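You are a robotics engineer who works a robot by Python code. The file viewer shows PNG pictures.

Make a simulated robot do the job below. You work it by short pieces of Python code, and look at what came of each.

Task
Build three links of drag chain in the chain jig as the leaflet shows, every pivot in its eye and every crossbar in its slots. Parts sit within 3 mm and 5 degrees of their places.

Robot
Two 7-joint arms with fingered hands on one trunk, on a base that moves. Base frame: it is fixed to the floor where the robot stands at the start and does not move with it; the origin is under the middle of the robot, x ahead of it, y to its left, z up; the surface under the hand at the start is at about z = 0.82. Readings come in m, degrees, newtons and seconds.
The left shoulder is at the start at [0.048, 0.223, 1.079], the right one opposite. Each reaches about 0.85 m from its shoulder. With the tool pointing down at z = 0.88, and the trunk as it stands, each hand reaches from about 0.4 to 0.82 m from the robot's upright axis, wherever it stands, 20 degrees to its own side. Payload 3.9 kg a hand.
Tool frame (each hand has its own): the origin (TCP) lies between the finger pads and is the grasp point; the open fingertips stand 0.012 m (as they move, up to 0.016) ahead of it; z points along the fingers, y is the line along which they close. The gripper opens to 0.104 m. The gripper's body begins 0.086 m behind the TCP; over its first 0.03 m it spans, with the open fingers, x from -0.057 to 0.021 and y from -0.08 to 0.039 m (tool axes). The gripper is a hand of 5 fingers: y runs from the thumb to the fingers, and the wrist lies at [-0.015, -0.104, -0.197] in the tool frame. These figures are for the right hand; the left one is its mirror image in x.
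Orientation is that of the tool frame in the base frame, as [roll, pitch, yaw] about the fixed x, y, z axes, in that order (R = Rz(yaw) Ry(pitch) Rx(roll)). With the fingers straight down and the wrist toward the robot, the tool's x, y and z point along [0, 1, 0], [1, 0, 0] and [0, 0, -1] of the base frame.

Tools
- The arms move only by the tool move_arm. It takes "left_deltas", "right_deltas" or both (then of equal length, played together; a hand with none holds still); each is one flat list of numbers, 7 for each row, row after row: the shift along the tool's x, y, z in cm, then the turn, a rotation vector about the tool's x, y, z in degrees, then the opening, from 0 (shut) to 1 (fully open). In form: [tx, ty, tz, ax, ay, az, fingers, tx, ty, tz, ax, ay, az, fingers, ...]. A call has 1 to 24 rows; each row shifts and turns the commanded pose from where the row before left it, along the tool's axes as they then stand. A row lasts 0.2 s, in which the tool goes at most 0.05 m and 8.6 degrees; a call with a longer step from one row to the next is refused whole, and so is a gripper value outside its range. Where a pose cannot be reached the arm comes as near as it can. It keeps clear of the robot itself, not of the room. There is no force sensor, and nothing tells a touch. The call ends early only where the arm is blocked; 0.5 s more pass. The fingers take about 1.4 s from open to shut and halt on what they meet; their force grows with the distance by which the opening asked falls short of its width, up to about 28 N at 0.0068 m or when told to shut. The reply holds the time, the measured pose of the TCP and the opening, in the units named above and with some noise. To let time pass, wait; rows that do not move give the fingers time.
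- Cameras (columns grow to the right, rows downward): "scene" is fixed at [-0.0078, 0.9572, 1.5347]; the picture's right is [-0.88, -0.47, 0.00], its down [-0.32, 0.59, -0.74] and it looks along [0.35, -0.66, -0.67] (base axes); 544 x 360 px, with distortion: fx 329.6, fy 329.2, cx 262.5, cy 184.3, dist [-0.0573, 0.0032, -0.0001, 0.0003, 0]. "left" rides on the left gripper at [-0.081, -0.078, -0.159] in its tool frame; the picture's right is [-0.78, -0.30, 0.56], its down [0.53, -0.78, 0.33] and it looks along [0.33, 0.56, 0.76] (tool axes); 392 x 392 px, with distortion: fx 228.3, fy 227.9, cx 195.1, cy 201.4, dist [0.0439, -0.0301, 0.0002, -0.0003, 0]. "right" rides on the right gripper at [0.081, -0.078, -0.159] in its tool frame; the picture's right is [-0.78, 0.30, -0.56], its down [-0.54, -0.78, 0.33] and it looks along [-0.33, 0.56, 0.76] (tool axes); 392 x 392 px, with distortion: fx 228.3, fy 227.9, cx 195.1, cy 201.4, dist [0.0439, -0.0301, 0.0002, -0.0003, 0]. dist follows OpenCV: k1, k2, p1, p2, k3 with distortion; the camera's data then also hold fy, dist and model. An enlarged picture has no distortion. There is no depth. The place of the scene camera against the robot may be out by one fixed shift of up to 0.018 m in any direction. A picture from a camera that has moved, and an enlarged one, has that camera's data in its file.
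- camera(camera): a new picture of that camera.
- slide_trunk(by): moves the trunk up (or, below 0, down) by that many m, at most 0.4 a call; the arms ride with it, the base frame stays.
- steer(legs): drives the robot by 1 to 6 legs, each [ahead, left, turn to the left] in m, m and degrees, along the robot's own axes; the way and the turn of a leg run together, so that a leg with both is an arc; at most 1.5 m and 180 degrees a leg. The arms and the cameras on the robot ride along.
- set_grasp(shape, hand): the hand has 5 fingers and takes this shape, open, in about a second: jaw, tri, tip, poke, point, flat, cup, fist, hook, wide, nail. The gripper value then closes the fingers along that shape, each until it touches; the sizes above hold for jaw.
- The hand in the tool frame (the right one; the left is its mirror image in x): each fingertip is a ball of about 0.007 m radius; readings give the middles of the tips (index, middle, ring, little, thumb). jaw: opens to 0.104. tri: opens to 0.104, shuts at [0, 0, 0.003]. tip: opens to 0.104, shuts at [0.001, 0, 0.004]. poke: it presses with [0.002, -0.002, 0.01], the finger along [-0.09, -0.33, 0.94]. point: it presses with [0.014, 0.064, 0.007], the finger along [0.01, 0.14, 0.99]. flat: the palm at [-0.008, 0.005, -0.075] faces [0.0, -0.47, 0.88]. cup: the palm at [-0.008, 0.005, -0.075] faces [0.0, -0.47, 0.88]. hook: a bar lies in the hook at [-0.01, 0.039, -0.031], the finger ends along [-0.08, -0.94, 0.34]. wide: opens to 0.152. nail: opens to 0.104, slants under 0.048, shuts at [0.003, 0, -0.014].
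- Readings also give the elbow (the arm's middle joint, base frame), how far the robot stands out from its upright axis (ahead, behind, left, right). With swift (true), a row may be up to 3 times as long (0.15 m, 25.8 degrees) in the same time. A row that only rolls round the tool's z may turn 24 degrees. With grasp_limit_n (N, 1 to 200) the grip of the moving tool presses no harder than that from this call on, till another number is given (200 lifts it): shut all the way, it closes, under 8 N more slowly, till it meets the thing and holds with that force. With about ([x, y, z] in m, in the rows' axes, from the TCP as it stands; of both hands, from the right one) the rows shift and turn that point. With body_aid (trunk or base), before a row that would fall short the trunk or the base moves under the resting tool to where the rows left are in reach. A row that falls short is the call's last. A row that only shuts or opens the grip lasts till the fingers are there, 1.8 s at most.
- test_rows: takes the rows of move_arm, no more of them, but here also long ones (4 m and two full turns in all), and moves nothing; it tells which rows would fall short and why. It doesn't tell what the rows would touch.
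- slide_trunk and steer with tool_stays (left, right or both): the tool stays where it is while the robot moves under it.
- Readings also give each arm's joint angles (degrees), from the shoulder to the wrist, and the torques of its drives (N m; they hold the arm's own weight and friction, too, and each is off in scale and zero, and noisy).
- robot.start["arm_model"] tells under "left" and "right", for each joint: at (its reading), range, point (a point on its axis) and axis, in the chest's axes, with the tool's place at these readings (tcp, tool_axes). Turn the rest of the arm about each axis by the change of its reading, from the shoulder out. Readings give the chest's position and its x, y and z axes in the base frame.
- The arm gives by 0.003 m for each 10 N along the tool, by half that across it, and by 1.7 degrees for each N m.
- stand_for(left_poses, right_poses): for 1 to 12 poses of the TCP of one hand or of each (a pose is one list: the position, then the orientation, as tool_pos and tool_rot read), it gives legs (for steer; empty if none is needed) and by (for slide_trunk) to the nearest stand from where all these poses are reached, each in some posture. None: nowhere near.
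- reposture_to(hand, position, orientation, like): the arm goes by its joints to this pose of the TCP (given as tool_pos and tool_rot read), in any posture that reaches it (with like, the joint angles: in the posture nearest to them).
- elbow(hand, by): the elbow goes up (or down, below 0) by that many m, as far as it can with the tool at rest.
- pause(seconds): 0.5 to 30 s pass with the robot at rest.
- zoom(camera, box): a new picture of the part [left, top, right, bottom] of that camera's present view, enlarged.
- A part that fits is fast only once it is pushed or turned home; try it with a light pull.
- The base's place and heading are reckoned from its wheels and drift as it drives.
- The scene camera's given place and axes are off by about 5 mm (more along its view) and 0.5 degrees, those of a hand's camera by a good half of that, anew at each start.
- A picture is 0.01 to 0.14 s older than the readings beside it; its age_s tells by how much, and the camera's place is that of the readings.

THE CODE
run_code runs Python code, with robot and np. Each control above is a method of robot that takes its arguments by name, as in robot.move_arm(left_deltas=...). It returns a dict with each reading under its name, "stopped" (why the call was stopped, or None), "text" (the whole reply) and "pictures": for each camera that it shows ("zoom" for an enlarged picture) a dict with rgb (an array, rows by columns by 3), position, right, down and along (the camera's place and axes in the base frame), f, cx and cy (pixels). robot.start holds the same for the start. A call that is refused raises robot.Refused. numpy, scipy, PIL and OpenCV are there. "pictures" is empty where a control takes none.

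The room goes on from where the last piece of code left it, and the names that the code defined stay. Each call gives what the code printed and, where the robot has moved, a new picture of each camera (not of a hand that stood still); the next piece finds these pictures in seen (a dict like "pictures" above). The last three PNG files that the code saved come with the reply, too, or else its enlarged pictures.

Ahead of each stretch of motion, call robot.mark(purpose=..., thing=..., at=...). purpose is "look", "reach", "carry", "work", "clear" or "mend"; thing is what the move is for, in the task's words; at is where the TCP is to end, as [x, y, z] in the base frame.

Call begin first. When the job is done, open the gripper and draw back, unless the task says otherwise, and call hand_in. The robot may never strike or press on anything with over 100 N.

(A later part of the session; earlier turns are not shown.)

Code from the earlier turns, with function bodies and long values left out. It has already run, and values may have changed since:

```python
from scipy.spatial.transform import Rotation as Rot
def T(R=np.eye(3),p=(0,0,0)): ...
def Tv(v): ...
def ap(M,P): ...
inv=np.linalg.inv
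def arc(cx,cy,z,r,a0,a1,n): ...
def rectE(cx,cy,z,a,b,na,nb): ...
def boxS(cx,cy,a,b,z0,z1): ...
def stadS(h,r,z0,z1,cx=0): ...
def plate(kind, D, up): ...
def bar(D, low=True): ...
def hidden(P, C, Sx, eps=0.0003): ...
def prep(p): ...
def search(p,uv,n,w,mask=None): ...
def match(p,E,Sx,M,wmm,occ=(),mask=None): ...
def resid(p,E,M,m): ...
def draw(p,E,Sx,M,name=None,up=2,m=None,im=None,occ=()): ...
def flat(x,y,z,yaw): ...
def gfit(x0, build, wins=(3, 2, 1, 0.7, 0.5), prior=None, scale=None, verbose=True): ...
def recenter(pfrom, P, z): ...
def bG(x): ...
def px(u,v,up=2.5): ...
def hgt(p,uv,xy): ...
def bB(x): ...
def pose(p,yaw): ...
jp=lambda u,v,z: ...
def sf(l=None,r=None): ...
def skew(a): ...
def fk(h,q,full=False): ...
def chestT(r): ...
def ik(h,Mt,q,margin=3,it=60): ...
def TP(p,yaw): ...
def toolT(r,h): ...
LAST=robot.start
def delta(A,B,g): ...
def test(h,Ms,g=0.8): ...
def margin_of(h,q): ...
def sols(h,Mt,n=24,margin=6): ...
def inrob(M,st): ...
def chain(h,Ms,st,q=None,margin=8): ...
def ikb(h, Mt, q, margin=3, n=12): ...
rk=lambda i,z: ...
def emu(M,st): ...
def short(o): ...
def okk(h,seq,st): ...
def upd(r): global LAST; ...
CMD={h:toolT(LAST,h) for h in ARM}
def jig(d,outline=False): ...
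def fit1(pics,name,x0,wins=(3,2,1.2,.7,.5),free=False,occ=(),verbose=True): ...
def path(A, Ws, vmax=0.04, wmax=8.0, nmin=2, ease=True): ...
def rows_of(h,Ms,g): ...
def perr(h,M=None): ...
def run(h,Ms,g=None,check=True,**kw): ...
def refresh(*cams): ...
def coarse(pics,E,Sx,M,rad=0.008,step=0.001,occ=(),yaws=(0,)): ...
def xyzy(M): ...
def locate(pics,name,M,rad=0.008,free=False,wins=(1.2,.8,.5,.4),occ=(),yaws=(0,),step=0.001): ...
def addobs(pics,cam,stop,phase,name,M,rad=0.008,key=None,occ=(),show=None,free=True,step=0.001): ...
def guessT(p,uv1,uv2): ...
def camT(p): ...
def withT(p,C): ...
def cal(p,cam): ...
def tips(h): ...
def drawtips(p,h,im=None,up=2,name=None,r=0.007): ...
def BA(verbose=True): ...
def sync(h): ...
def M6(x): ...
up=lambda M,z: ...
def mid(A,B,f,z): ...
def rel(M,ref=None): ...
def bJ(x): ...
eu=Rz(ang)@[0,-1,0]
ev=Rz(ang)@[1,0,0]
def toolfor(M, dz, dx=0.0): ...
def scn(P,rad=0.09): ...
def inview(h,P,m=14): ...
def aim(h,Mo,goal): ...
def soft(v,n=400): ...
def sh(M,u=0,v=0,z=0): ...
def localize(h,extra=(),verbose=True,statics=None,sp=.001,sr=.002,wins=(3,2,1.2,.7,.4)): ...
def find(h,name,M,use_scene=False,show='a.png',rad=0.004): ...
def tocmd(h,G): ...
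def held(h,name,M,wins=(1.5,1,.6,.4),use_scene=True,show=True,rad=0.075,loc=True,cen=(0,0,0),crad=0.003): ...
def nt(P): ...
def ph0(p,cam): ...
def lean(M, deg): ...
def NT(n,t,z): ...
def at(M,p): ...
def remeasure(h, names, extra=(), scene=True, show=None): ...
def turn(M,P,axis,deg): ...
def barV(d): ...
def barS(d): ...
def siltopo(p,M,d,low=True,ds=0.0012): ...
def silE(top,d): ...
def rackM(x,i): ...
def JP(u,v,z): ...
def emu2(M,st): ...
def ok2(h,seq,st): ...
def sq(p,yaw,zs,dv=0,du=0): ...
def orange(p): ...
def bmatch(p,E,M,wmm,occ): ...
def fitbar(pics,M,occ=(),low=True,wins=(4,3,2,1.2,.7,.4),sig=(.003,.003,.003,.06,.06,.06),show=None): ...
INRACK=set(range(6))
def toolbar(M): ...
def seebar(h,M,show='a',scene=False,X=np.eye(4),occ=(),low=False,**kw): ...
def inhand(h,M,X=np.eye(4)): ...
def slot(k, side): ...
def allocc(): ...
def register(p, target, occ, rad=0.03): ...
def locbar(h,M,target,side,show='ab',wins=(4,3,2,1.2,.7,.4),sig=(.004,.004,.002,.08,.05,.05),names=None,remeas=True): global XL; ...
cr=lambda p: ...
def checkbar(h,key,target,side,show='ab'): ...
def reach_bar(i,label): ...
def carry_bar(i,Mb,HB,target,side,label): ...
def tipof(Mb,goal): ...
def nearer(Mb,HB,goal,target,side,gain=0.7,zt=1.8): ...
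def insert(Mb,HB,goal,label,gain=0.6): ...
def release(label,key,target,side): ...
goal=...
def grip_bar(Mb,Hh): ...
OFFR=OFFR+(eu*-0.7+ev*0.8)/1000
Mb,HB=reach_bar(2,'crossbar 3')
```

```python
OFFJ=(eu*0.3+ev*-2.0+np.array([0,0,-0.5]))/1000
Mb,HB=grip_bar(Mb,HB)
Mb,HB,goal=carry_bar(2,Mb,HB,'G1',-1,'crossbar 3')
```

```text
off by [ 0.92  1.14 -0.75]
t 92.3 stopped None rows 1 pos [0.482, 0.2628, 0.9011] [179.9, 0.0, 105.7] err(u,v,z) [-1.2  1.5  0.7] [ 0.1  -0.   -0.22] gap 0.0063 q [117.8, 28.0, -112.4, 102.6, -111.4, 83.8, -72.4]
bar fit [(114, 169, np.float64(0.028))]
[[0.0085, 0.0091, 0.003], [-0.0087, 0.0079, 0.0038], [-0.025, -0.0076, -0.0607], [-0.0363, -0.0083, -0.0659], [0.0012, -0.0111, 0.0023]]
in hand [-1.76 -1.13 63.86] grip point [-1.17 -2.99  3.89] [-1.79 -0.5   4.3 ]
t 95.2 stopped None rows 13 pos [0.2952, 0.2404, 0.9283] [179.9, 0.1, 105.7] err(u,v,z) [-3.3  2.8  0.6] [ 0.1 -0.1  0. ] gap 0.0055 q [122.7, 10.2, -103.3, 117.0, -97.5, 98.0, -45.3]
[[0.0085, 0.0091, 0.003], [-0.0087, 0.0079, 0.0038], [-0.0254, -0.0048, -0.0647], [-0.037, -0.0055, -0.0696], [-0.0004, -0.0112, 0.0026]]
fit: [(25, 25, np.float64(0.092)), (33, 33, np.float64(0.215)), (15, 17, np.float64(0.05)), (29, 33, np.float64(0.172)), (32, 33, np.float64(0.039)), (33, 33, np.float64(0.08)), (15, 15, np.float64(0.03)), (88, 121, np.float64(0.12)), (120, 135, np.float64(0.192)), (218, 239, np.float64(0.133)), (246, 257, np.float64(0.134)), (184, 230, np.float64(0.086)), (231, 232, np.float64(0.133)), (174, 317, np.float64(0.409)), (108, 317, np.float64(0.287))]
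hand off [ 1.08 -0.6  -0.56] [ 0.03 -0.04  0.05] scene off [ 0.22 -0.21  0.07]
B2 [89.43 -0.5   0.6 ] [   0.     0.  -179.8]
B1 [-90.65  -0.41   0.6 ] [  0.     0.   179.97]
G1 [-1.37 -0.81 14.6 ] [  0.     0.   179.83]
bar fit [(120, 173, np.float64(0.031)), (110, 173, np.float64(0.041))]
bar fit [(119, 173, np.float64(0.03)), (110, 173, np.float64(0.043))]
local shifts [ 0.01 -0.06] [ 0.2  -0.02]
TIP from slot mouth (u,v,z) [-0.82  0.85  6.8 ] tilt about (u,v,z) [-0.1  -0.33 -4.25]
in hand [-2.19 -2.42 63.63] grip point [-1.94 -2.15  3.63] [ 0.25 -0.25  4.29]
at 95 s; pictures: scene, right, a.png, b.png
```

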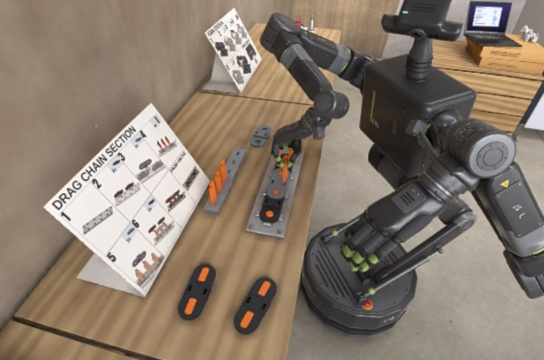

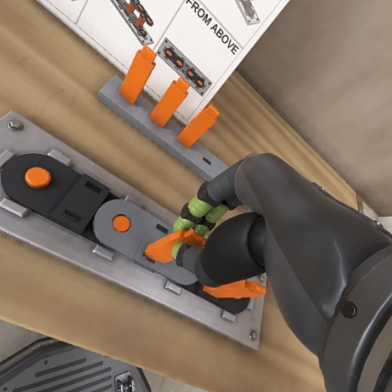

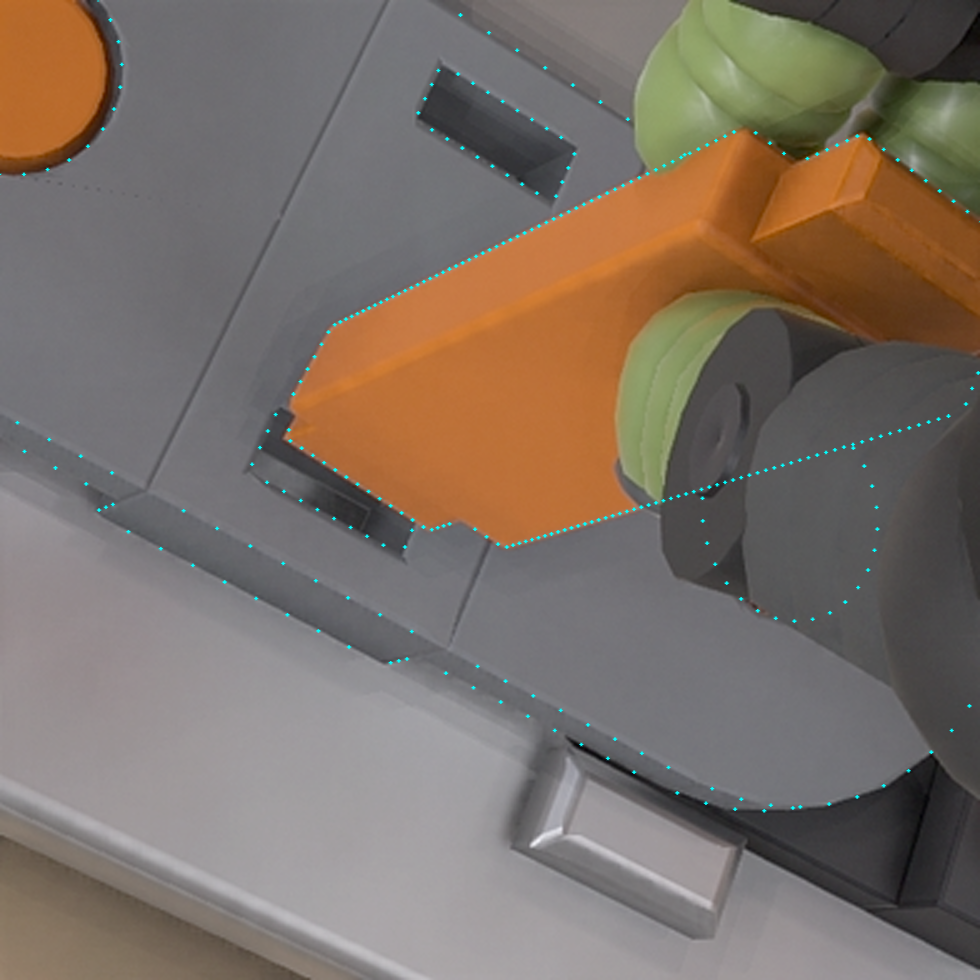

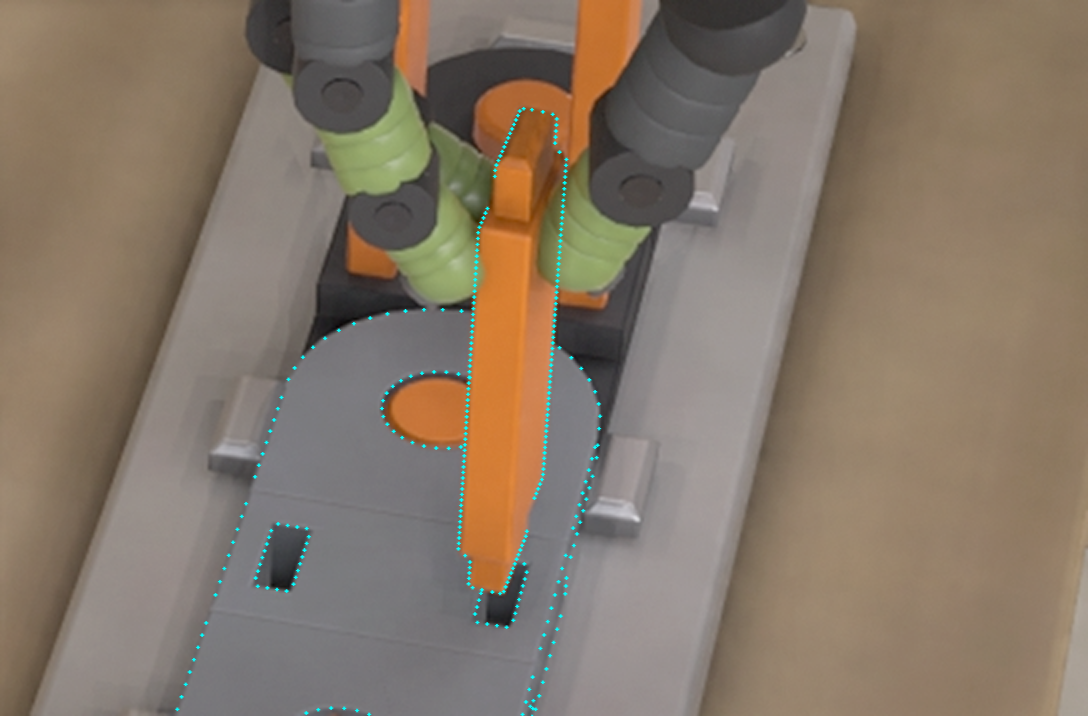

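```python
Mb,HB,goal=nearer(Mb,HB,goal,'G1',-1,gain=0.55,zt=2.2)
```

```text
t 96.3 stopped None rows 3 pos [0.2939, 0.2388, 0.9236] [-179.9, 0.0, 109.8] err(u,v,z) [-3.   1.7  0.5] [-0.19 -0.34 -0.14] gap 0.0058 q [122.4, 11.4, -103.5, 119.1, -99.9, 96.1, -47.6]
fit: [(24, 25, np.float64(0.039)), (33, 33, np.float64(0.209)), (14, 15, np.float64(0.018)), (31, 33, np.float64(0.072)), (31, 33, np.float64(0.061)), (31, 33, np.float64(0.115)), (13, 17, np.float64(0.049)), (24, 24, np.float64(0.052)), (95, 125, np.float64(0.158)), (111, 137, np.float64(0.158)), (220, 238, np.float64(0.112)), (247, 257, np.float64(0.137)), (181, 226, np.float64(0.098)), (225, 234, np.float64(0.145)), (172, 312, np.float64(0.382)), (91, 312, np.float64(0.359))]
hand off [ 0.55  0.49 -0.97] [-0.01  0.    0.01] scene off [ 0.19 -0.29  0.13]
B2 [89.46 -0.43  0.6 ] [   0.      0.   -179.88]
B1 [-90.65  -0.35   0.6 ] [  0.     0.   179.94]
G1 [-1.36 -0.74 14.6 ] [  0.     0.   179.83]
bar fit [(124, 174, np.float64(0.028)), (108, 160, np.float64(0.051))]
bar fit [(120, 174, np.float64(0.031)), (111, 164, np.float64(0.057))]
local shifts [ 0.04 -0.04] [0.29 0.03]
TIP from slot mouth (u,v,z) [-0.55 -3.62  2.66] tilt about (u,v,z) [-2.46  0.47  1.37]
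in hand [-1.64 -5.63 62.67] grip point [-2.27 -3.2   2.73] [2.33 0.55 2.74]
at 96 s; pictures: scene, right, a.png, b.png
```

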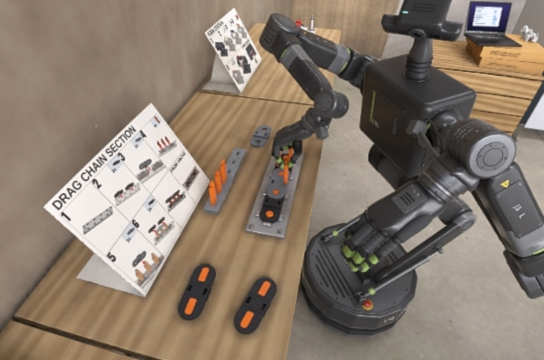

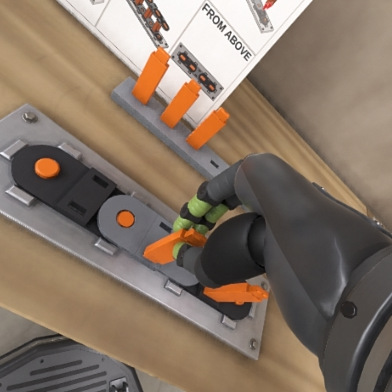

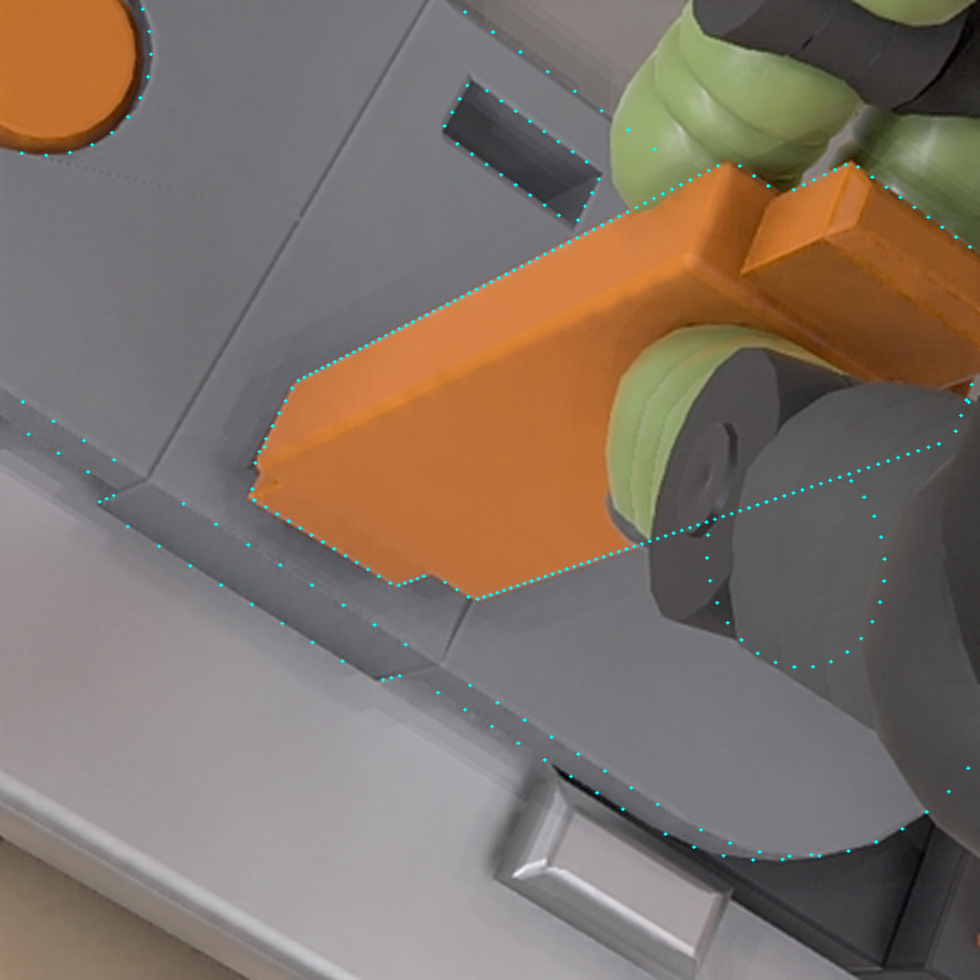

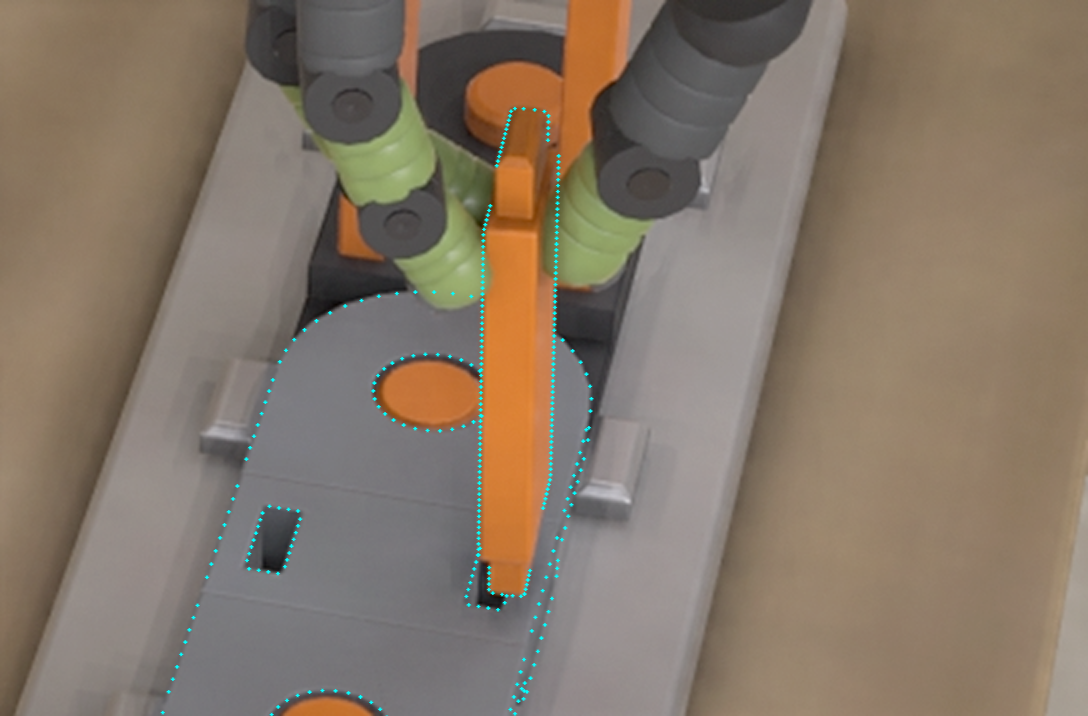

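```python
print(LAST['right_fingertips'])
Mb,HB,goal=nearer(Mb,HB,goal,'G1',-1,gain=0.8,zt=2.0); print(LAST['right_fingertips'])
```

```text
[[0.0085, 0.0091, 0.003], [-0.0087, 0.0079, 0.0038], [-0.0247, -0.0038, -0.0657], [-0.037, -0.0055, -0.0696], [-0.0002, -0.01, 0.0015]]
t 97.4 stopped None rows 3 pos [0.2936, 0.2376, 0.9232] [177.8, 0.3, 108.5] err(u,v,z) [-1.8  1.4  0.7] [-0.33 -0.03 -0.07] gap 0.0058 q [122.8, 9.6, -104.2, 119.0, -100.0, 97.9, -45.2]
fit: [(24, 25, np.float64(0.07)), (33, 33, np.float64(0.06)), (12, 14, np.float64(0.046)), (28, 33, np.float64(0.047)), (31, 33, np.float64(0.064)), (33, 33, np.float64(0.134)), (15, 18, np.float64(0.035)), (97, 128, np.float64(0.138)), (113, 137, np.float64(0.122)), (220, 239, np.float64(0.11)), (246, 257, np.float64(0.134)), (183, 224, np.float64(0.092)), (229, 233, np.float64(0.16)), (175, 310, np.float64(0.398)), (96, 310, np.float64(0.296))]
hand off [ 0.14  0.17 -0.41] [-0.    0.01  0.07] scene off [ 0.23 -0.31  0.13]
B2 [89.42 -0.41  0.6 ] [   0.     0.  -179.9]
B1 [-90.7   -0.33   0.6 ] [  0.     0.   179.93]
G1 [-1.44 -0.74 14.6 ] [  0.     0.   179.82]
bar fit [(124, 174, np.float64(0.033)), (107, 160, np.float64(0.066))]
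bar fit [(120, 175, np.float64(0.031)), (108, 160, np.float64(0.07))]
local shifts [ 0.02 -0.02] [ 0.39 -0.14]
TIP from slot mouth (u,v,z) [ 0.41 -0.99  1.82] tilt about (u,v,z) [-0.26  0.19  0.07]
in hand [-1.74 -5.02 63.53] grip point [-2.27 -2.46  3.58] [2.45 0.44 2.82]
[[0.0085, 0.0091, 0.003], [-0.0087, 0.0079, 0.0038], [-0.0247, -0.0038, -0.0657], [-0.037, -0.0055, -0.0696], [-0.0002, -0.01, 0.0015]]
at 97 s; pictures: scene, a.png, b.png
```

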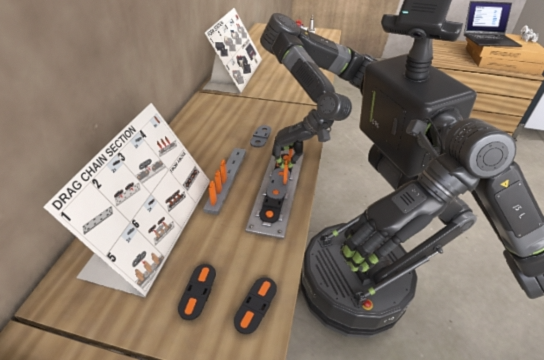

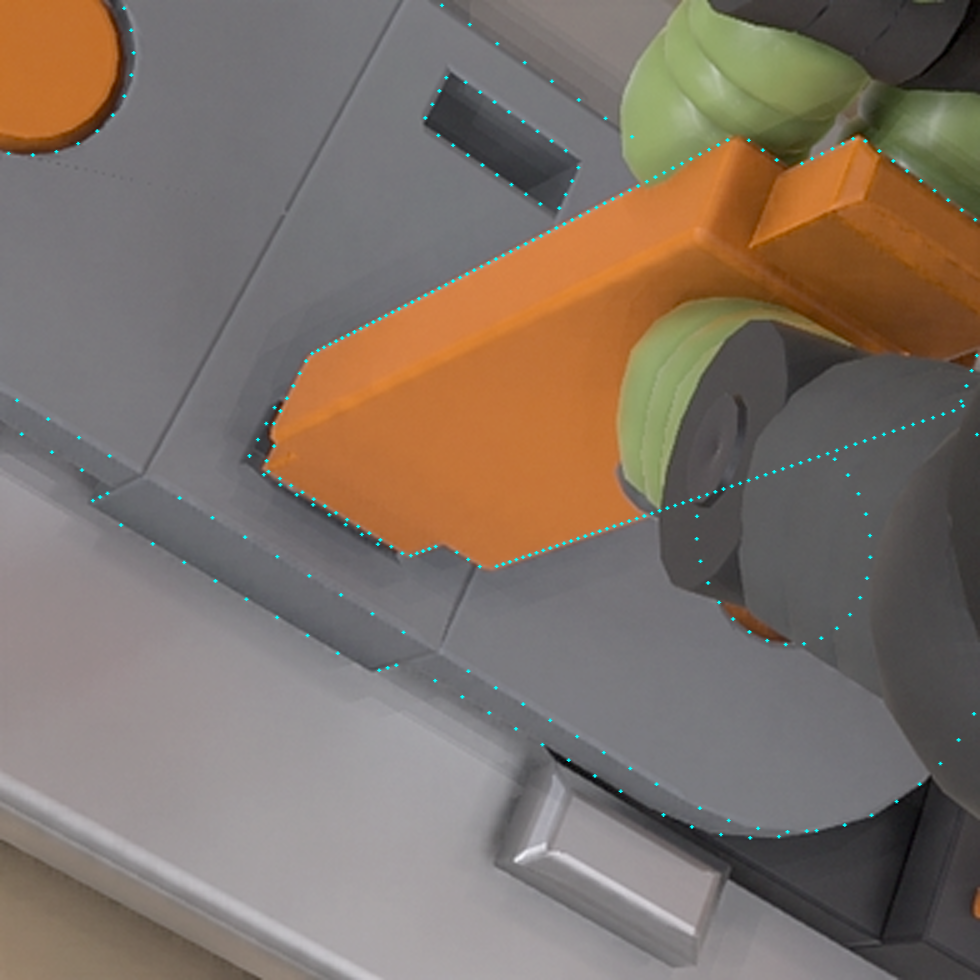

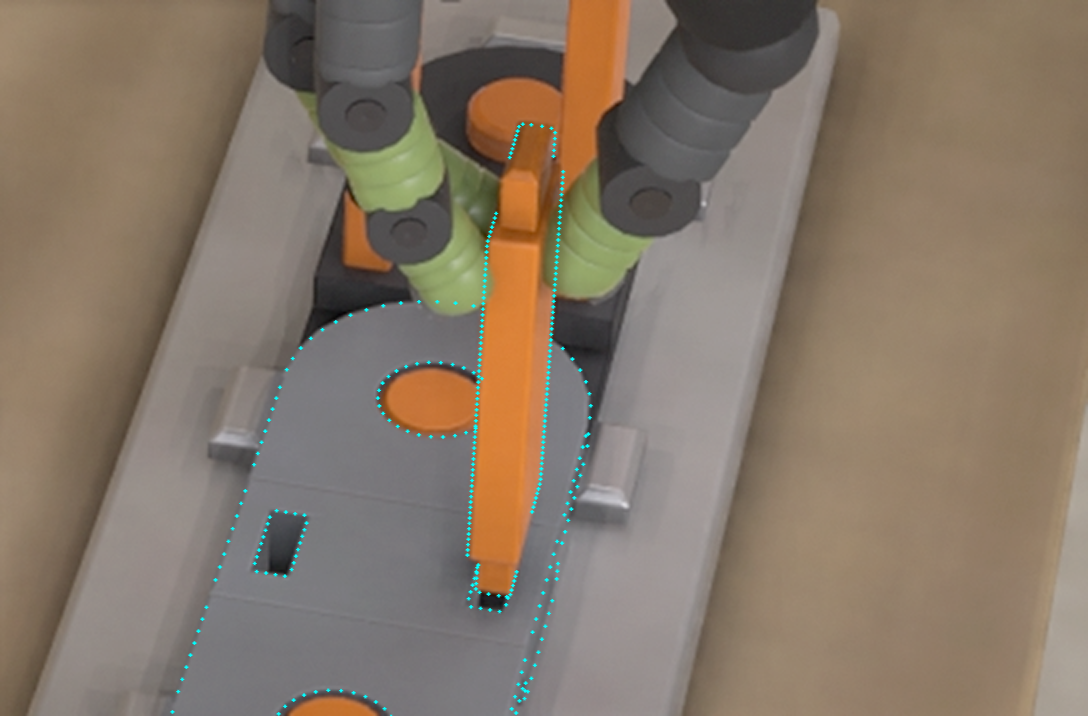

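```python
if insert(Mb,HB,goal,'crossbar 3',gain=0.55):
    Mb,HB,goal=locbar('right',toolT(LAST,'right')@HB,'G1',-1)
```

```text
t 98.6 stopped None rows 3 pos [0.2929, 0.239, 0.9176] [177.8, 0.3, 108.5] err(u,v,z) [-3.2  0.5  1.4] [-0.33 -0.03 -0.07] gap 0.0057 q [122.2, 9.3, -104.8, 118.9, -100.8, 97.6, -44.9]
[-1.4 -0.9  0.7] [13.48, 3.74, 4.8, -0.82, -0.5, 0.77, 0.28] [13.6, 3.2, 4.65, -0.9, -0.63, 0.62, 0.39]
t 99.5 stopped None rows 3 pos [0.2944, 0.2384, 0.9108] [177.3, 0.2, 108.4] err(u,v,z) [-2.2  1.8  3.1] [ 0.16  0.1  -0.17] gap 0.0057 q [121.4, 8.9, -105.8, 119.3, -102.1, 97.4, -43.8]
[-0.4  0.4  2.4] [12.16, 2.77, 3.87, -0.32, -0.24, 0.6, 0.31]
fit: [(23, 25, np.float64(0.036)), (33, 33, np.float64(0.123)), (14, 14, np.float64(0.036)), (31, 33, np.float64(0.103)), (32, 33, np.float64(0.076)), (32, 33, np.float64(0.098)), (16, 16, np.float64(0.047)), (98, 127, np.float64(0.166)), (117, 145, np.float64(0.156)), (221, 239, np.float64(0.095)), (248, 257, np.float64(0.136)), (171, 225, np.float64(0.105)), (213, 219, np.float64(0.18)), (173, 310, np.float64(0.393)), (81, 310, np.float64(0.432))]
hand off [ 1.86  0.04 -1.2 ] [ 0.02  0.   -0.01] scene off [ 0.27 -0.26  0.06]
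B2 [89.48 -0.36  0.6 ] [   0.     0.  -179.9]
B1 [-90.71  -0.34   0.6 ] [  0.     0.   179.97]
G1 [-1.39 -0.75 14.6 ] [  0.     0.   179.85]
bar fit [(109, 175, np.float64(0.042)), (105, 159, np.float64(0.044))]
bar fit [(107, 175, np.float64(0.05)), (106, 159, np.float64(0.044))]
local shifts [ 0.08 -0.03] [0.26 0.06]
TIP from slot mouth (u,v,z) [  0.     0.43 -11.59] tilt about (u,v,z) [-0.16  0.12  0.06]
in hand [-0.39 -4.98 63.72] grip point [-0.72 -2.    3.79] [2.86 0.25 2.62]
at 100 s; pictures: scene, right, a.png, b.png
```

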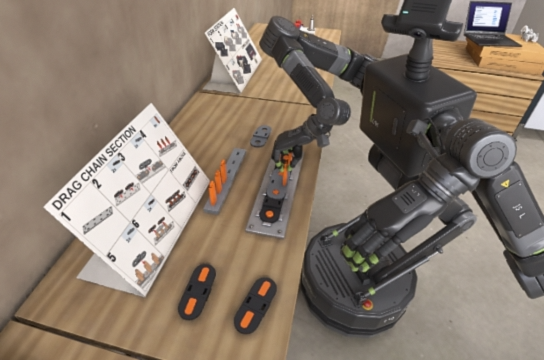

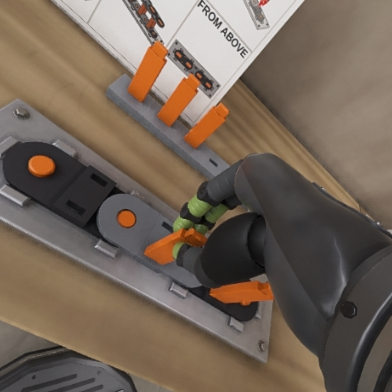

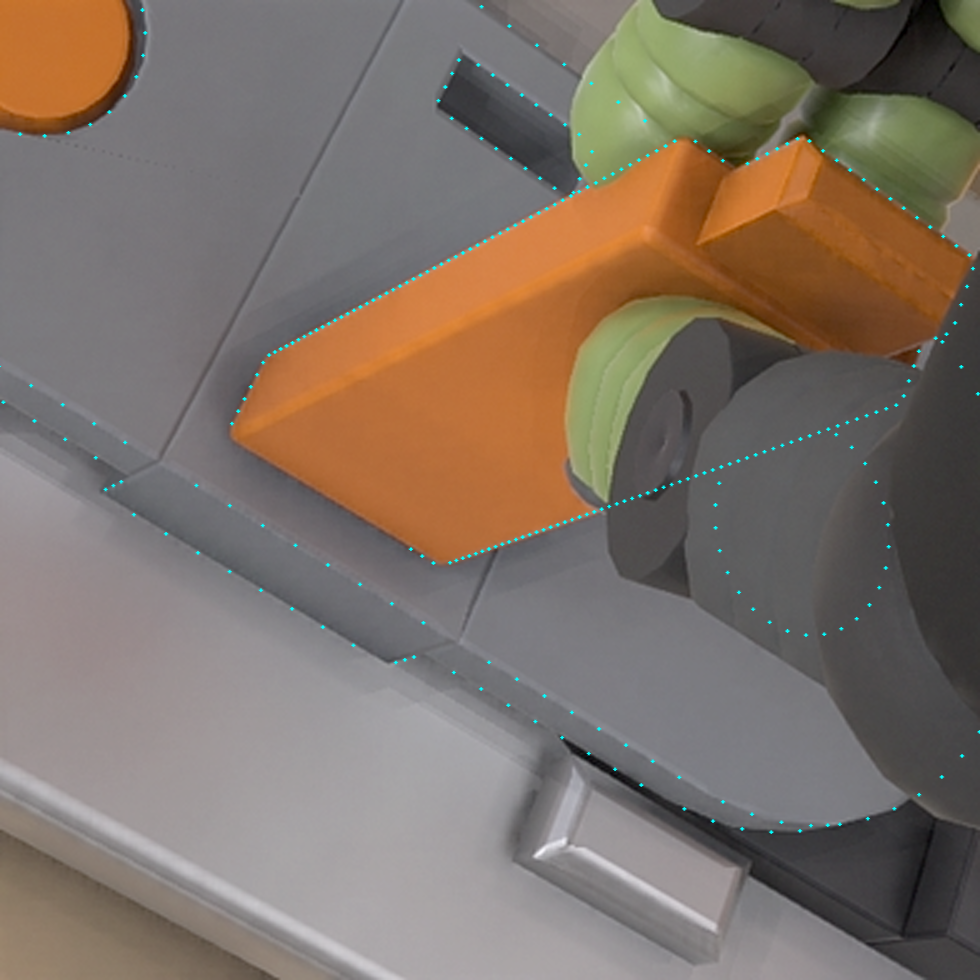

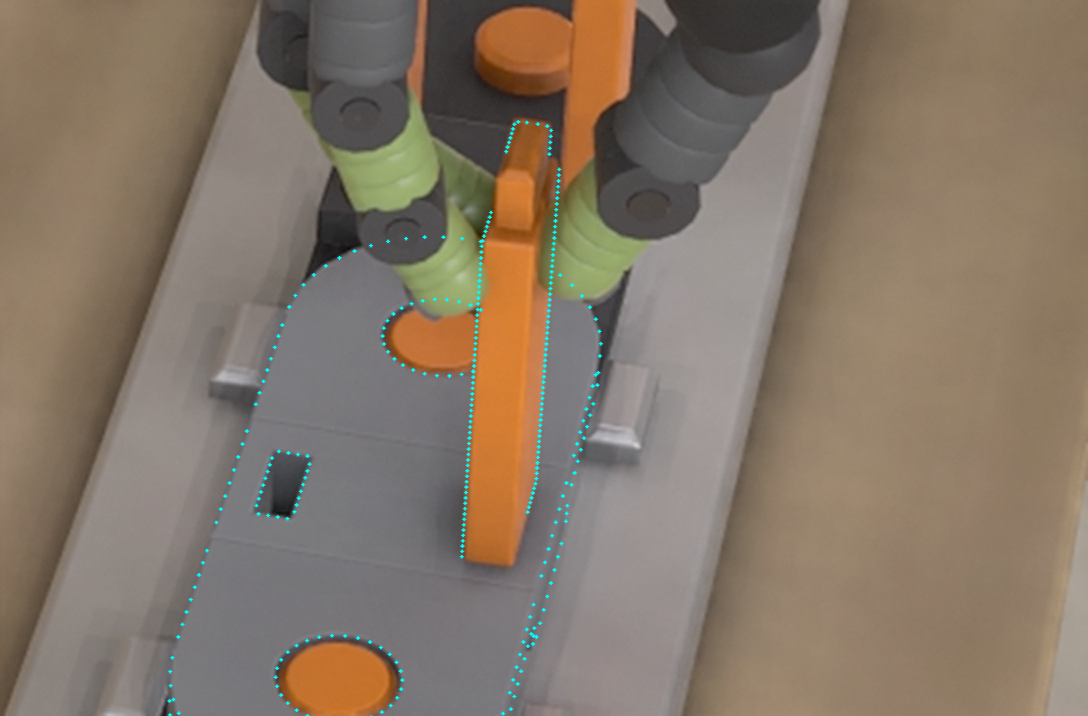

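```python
release('crossbar 3','c3','G1',-1)
OFFR=OFFR+(eu*0.9+ev*0.8)/1000
Mb,HB=reach_bar(3,'crossbar 4')
```

```text
t 101.6 stopped None rows 4 pos [0.2964, 0.2386, 0.9456] [177.4, 0.2, 108.6] err(u,v,z) [-1.8  3.8  0.9] [0.06 0.09 0.03] gap 0.0218 q [125.8, 10.4, -102.7, 118.3, -97.4, 98.2, -47.5]
bar fit [(138, 161, np.float64(0.032))]
c3 base off [-0.13  0.12  0.09] top off [0.12 0.25 0.09] tilt [-0.09  0.18  0.02]
t 104.2 stopped None rows 11 pos [0.4706, 0.3128, 0.9032] [-179.9, 0.0, 105.5] err(u,v,z) [-3.3  3.5  2.8] [-0.1   0.   -0.42] gap 0.0205 q [115.7, 20.0, -110.5, 92.3, -109.7, 83.7, -74.4]
bar fit [(134, 169, np.float64(0.039))]
in hand [-3.24 -3.33 65.94] grip point [-3.26 -3.47  5.94] [-0.13  0.01  0.01]
[[0.0074, 0.0154, 0.0038], [-0.0092, 0.0176, 0.0028], [-0.025, -0.0069, -0.0565], [-0.0357, -0.0074, -0.0629], [0.001, -0.0143, 0.0022]]
at 104 s; pictures: scene, right, b.png, a.png
```

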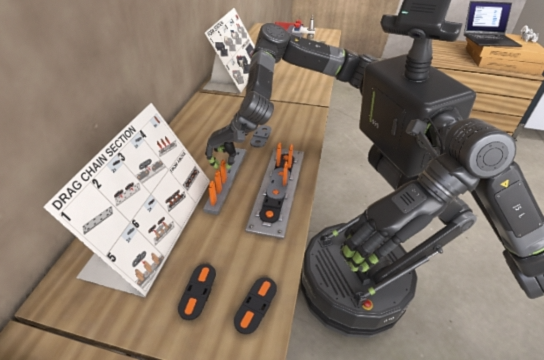

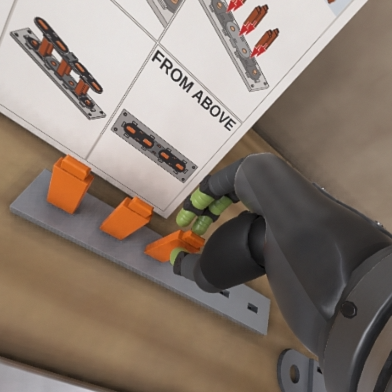

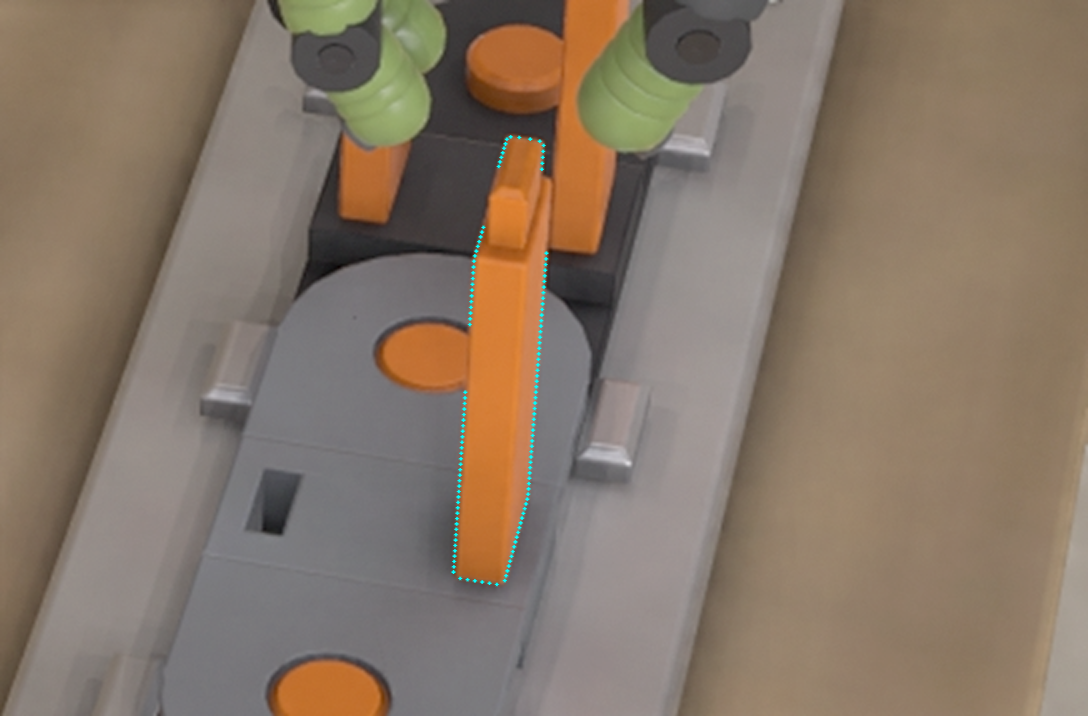

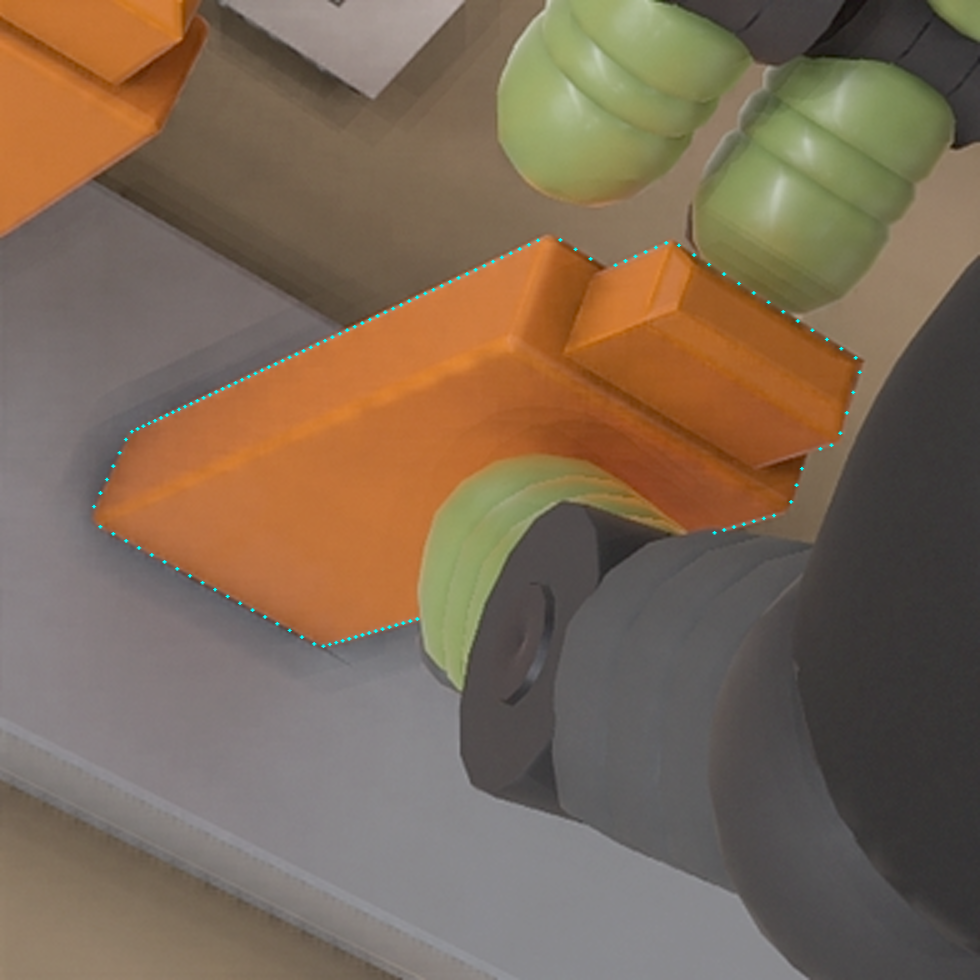

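```python
A=sh(CMD['right'],2.0,-1.3,-1.5)
run('right',[A,A],0.22)
Mb=seebar('right',Mb,sig=(.004,.004,.001,.01,.01,.02)); HB=inhand('right',Mb)
gp=ap(HB,[0,0,.06])*1000
if abs(gp[0]+0.4)<1.6:
    Mb,HB=grip_bar(Mb,HB)
```

```text
t 104.9 stopped None rows 2 pos [0.4674, 0.3089, 0.9012] [-179.9, -0.1, 105.6] err(u,v,z) [-2.5  0.6  2.3] [-0.1   0.1  -0.32] gap 0.0234 q [115.7, 20.3, -110.7, 93.2, -110.0, 83.8, -73.8]
bar fit [(146, 169, np.float64(0.03))]
in hand [-0.14  1.65 64.46] grip point [0.05 1.37 4.46] [-0.27 -0.18  0.15]
off by [-0.45  2.97 -0.46]
t 106.5 stopped None rows 2 pos [0.4712, 0.309, 0.8989] [-179.9, 0.0, 105.5] err(u,v,z) [-1.5  2.5  0. ] [-0.1   0.   -0.42] gap 0.0053 q [115.6, 20.5, -110.7, 93.0, -110.0, 83.6, -74.1]
bar fit [(130, 169, np.float64(0.022))]
[[0.0088, 0.0077, 0.0042], [-0.0092, 0.009, 0.004], [-0.0244, -0.007, -0.0576], [-0.0363, -0.0081, -0.0633], [-0.0007, -0.011, 0.0029]]
in hand [ 1.31 -3.25 61.78] grip point [ 1.47 -3.82  1.78] [-0.54 -0.16 -2.28]
at 107 s; pictures: scene, right, a.png
```

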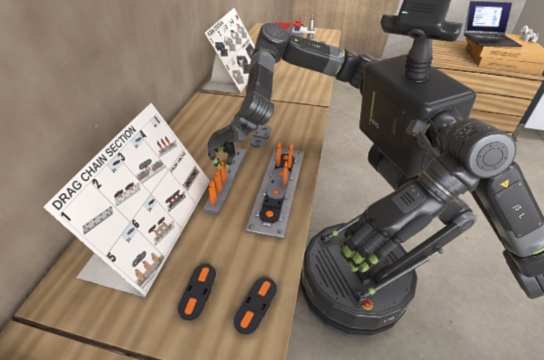

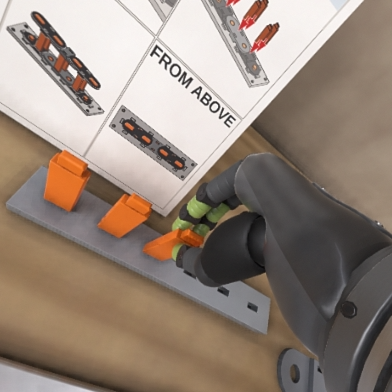

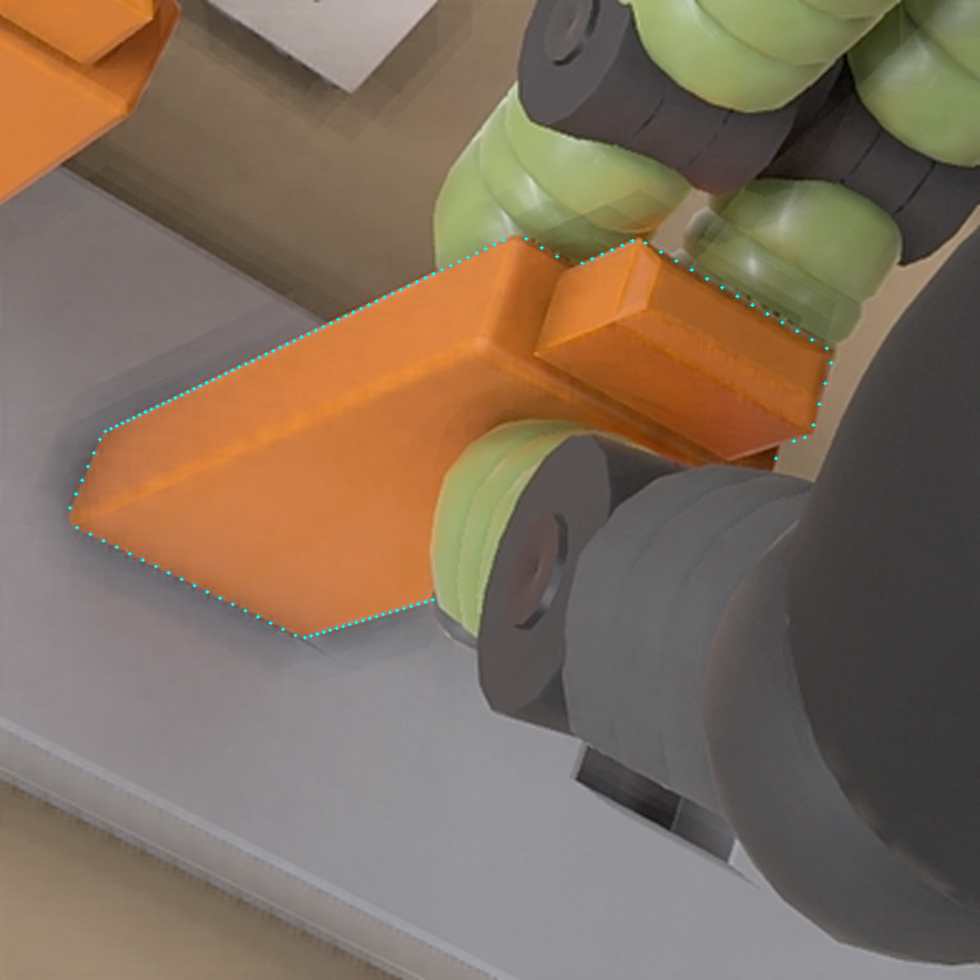

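```python
def carry_bar(i,Mb,HB,target,side,label):
    goal=slot(target,side)
    yw=Rot.from_matrix(HB[:3,:3]@np.diag([1,-1,-1])).as_rotvec()[2]
    Hn=T(Rot.from_rotvec([0,0,yw*0.8]).as_matrix()@np.diag([1.,-1,-1]),ap(HB,[0,0,.06])+[0,0,.06])
    Tg=goal@inv(Hn); A=CMD['right']
    robot.mark(purpose='carry',thing=label,at=[float(v) for v in Tg[:3,3]])
    Tg=T(p=OFFJ)@Tg
    tl=(ap(HB,[0,0,0])-ap(HB,[0,0,.06]))*1000; du,dv=-tl[0]*0.5,tl[1]*0.5
    Ms=[sh(A,du*.7,dv*.7,2),sh(A,du,dv,7),sh(A,du,dv,15)]
    Ms+=path(Ms[-1],[mid(A,Tg,0.08,0.93),mid(A,Tg,0.5,0.95),mid(A,Tg,0.94,0.942),up(Tg,0.023)],vmax=0.032)+[up(Tg,0.0195),up(Tg,0.018)]
    r=run('right',Ms); print(r['right_fingertips']); INRACK.discard(i)
    return locbar('right',toolT(LAST,'right')@HB,target,side)
OFFJ=(eu*1.0+ev*-2.3+np.array([0,0,-0.5]))/1000
Mb,HB,goal=carry_bar(3,Mb,HB,'G1',1,'crossbar 4')
```

```text
t 109.5 stopped None rows 12 pos [0.3334, 0.2465, 0.9268] [-179.9, 0.2, 103.8] err(u,v,z) [-2.3  2.6  1.2] [-0.11 -0.2  -0.1 ] gap 0.0041 q [121.9, 14.5, -105.1, 114.5, -99.9, 96.7, -49.9]
[[0.009, 0.0071, 0.0042], [-0.0078, 0.008, 0.0035], [-0.0246, -0.0045, -0.0652], [-0.0377, -0.0063, -0.0696], [-0.0007, -0.011, 0.0029]]
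fit: [(26, 26, np.float64(0.117)), (15, 18, np.float64(0.055)), (29, 33, np.float64(0.116)), (3, 14, np.float64(0.105)), (27, 33, np.float64(0.072)), (32, 33, np.float64(0.076)), (128, 139, np.float64(0.089)), (129, 136, np.float64(0.146)), (190, 236, np.float64(0.16)), (244, 257, np.float64(0.145)), (181, 203, np.float64(0.135)), (199, 200, np.float64(0.146)), (172, 298, np.float64(0.392)), (110, 298, np.float64(0.269))]
hand off [ 0.35 -0.02 -1.09] [-0.03 -0.    0.02] scene off [ 0.13 -0.28  0.2 ]
B2 [89.41 -0.48  0.6 ] [   0.      0.   -179.92]
B1 [-90.67  -0.34   0.6 ] [  0.   0. 180.]
G1 [-1.4  -0.67 14.6 ] [  0.     0.   179.84]
bar fit [(122, 172, np.float64(0.018)), (148, 166, np.float64(0.063))]
bar fit [(122, 172, np.float64(0.025)), (148, 166, np.float64(0.061))]
local shifts [0.12 0.01] [ 0.26 -0.03]
TIP from slot mouth (u,v,z) [0.49 0.11 4.74] tilt about (u,v,z) [-0.91 -0.58  1.7 ]
in hand [ 0.37 -3.6  63.67] grip point [ 0.78 -2.8   3.68] [ 0.78 -0.37 -3.59]
at 109 s; pictures: scene, right, a.png, b.png
```

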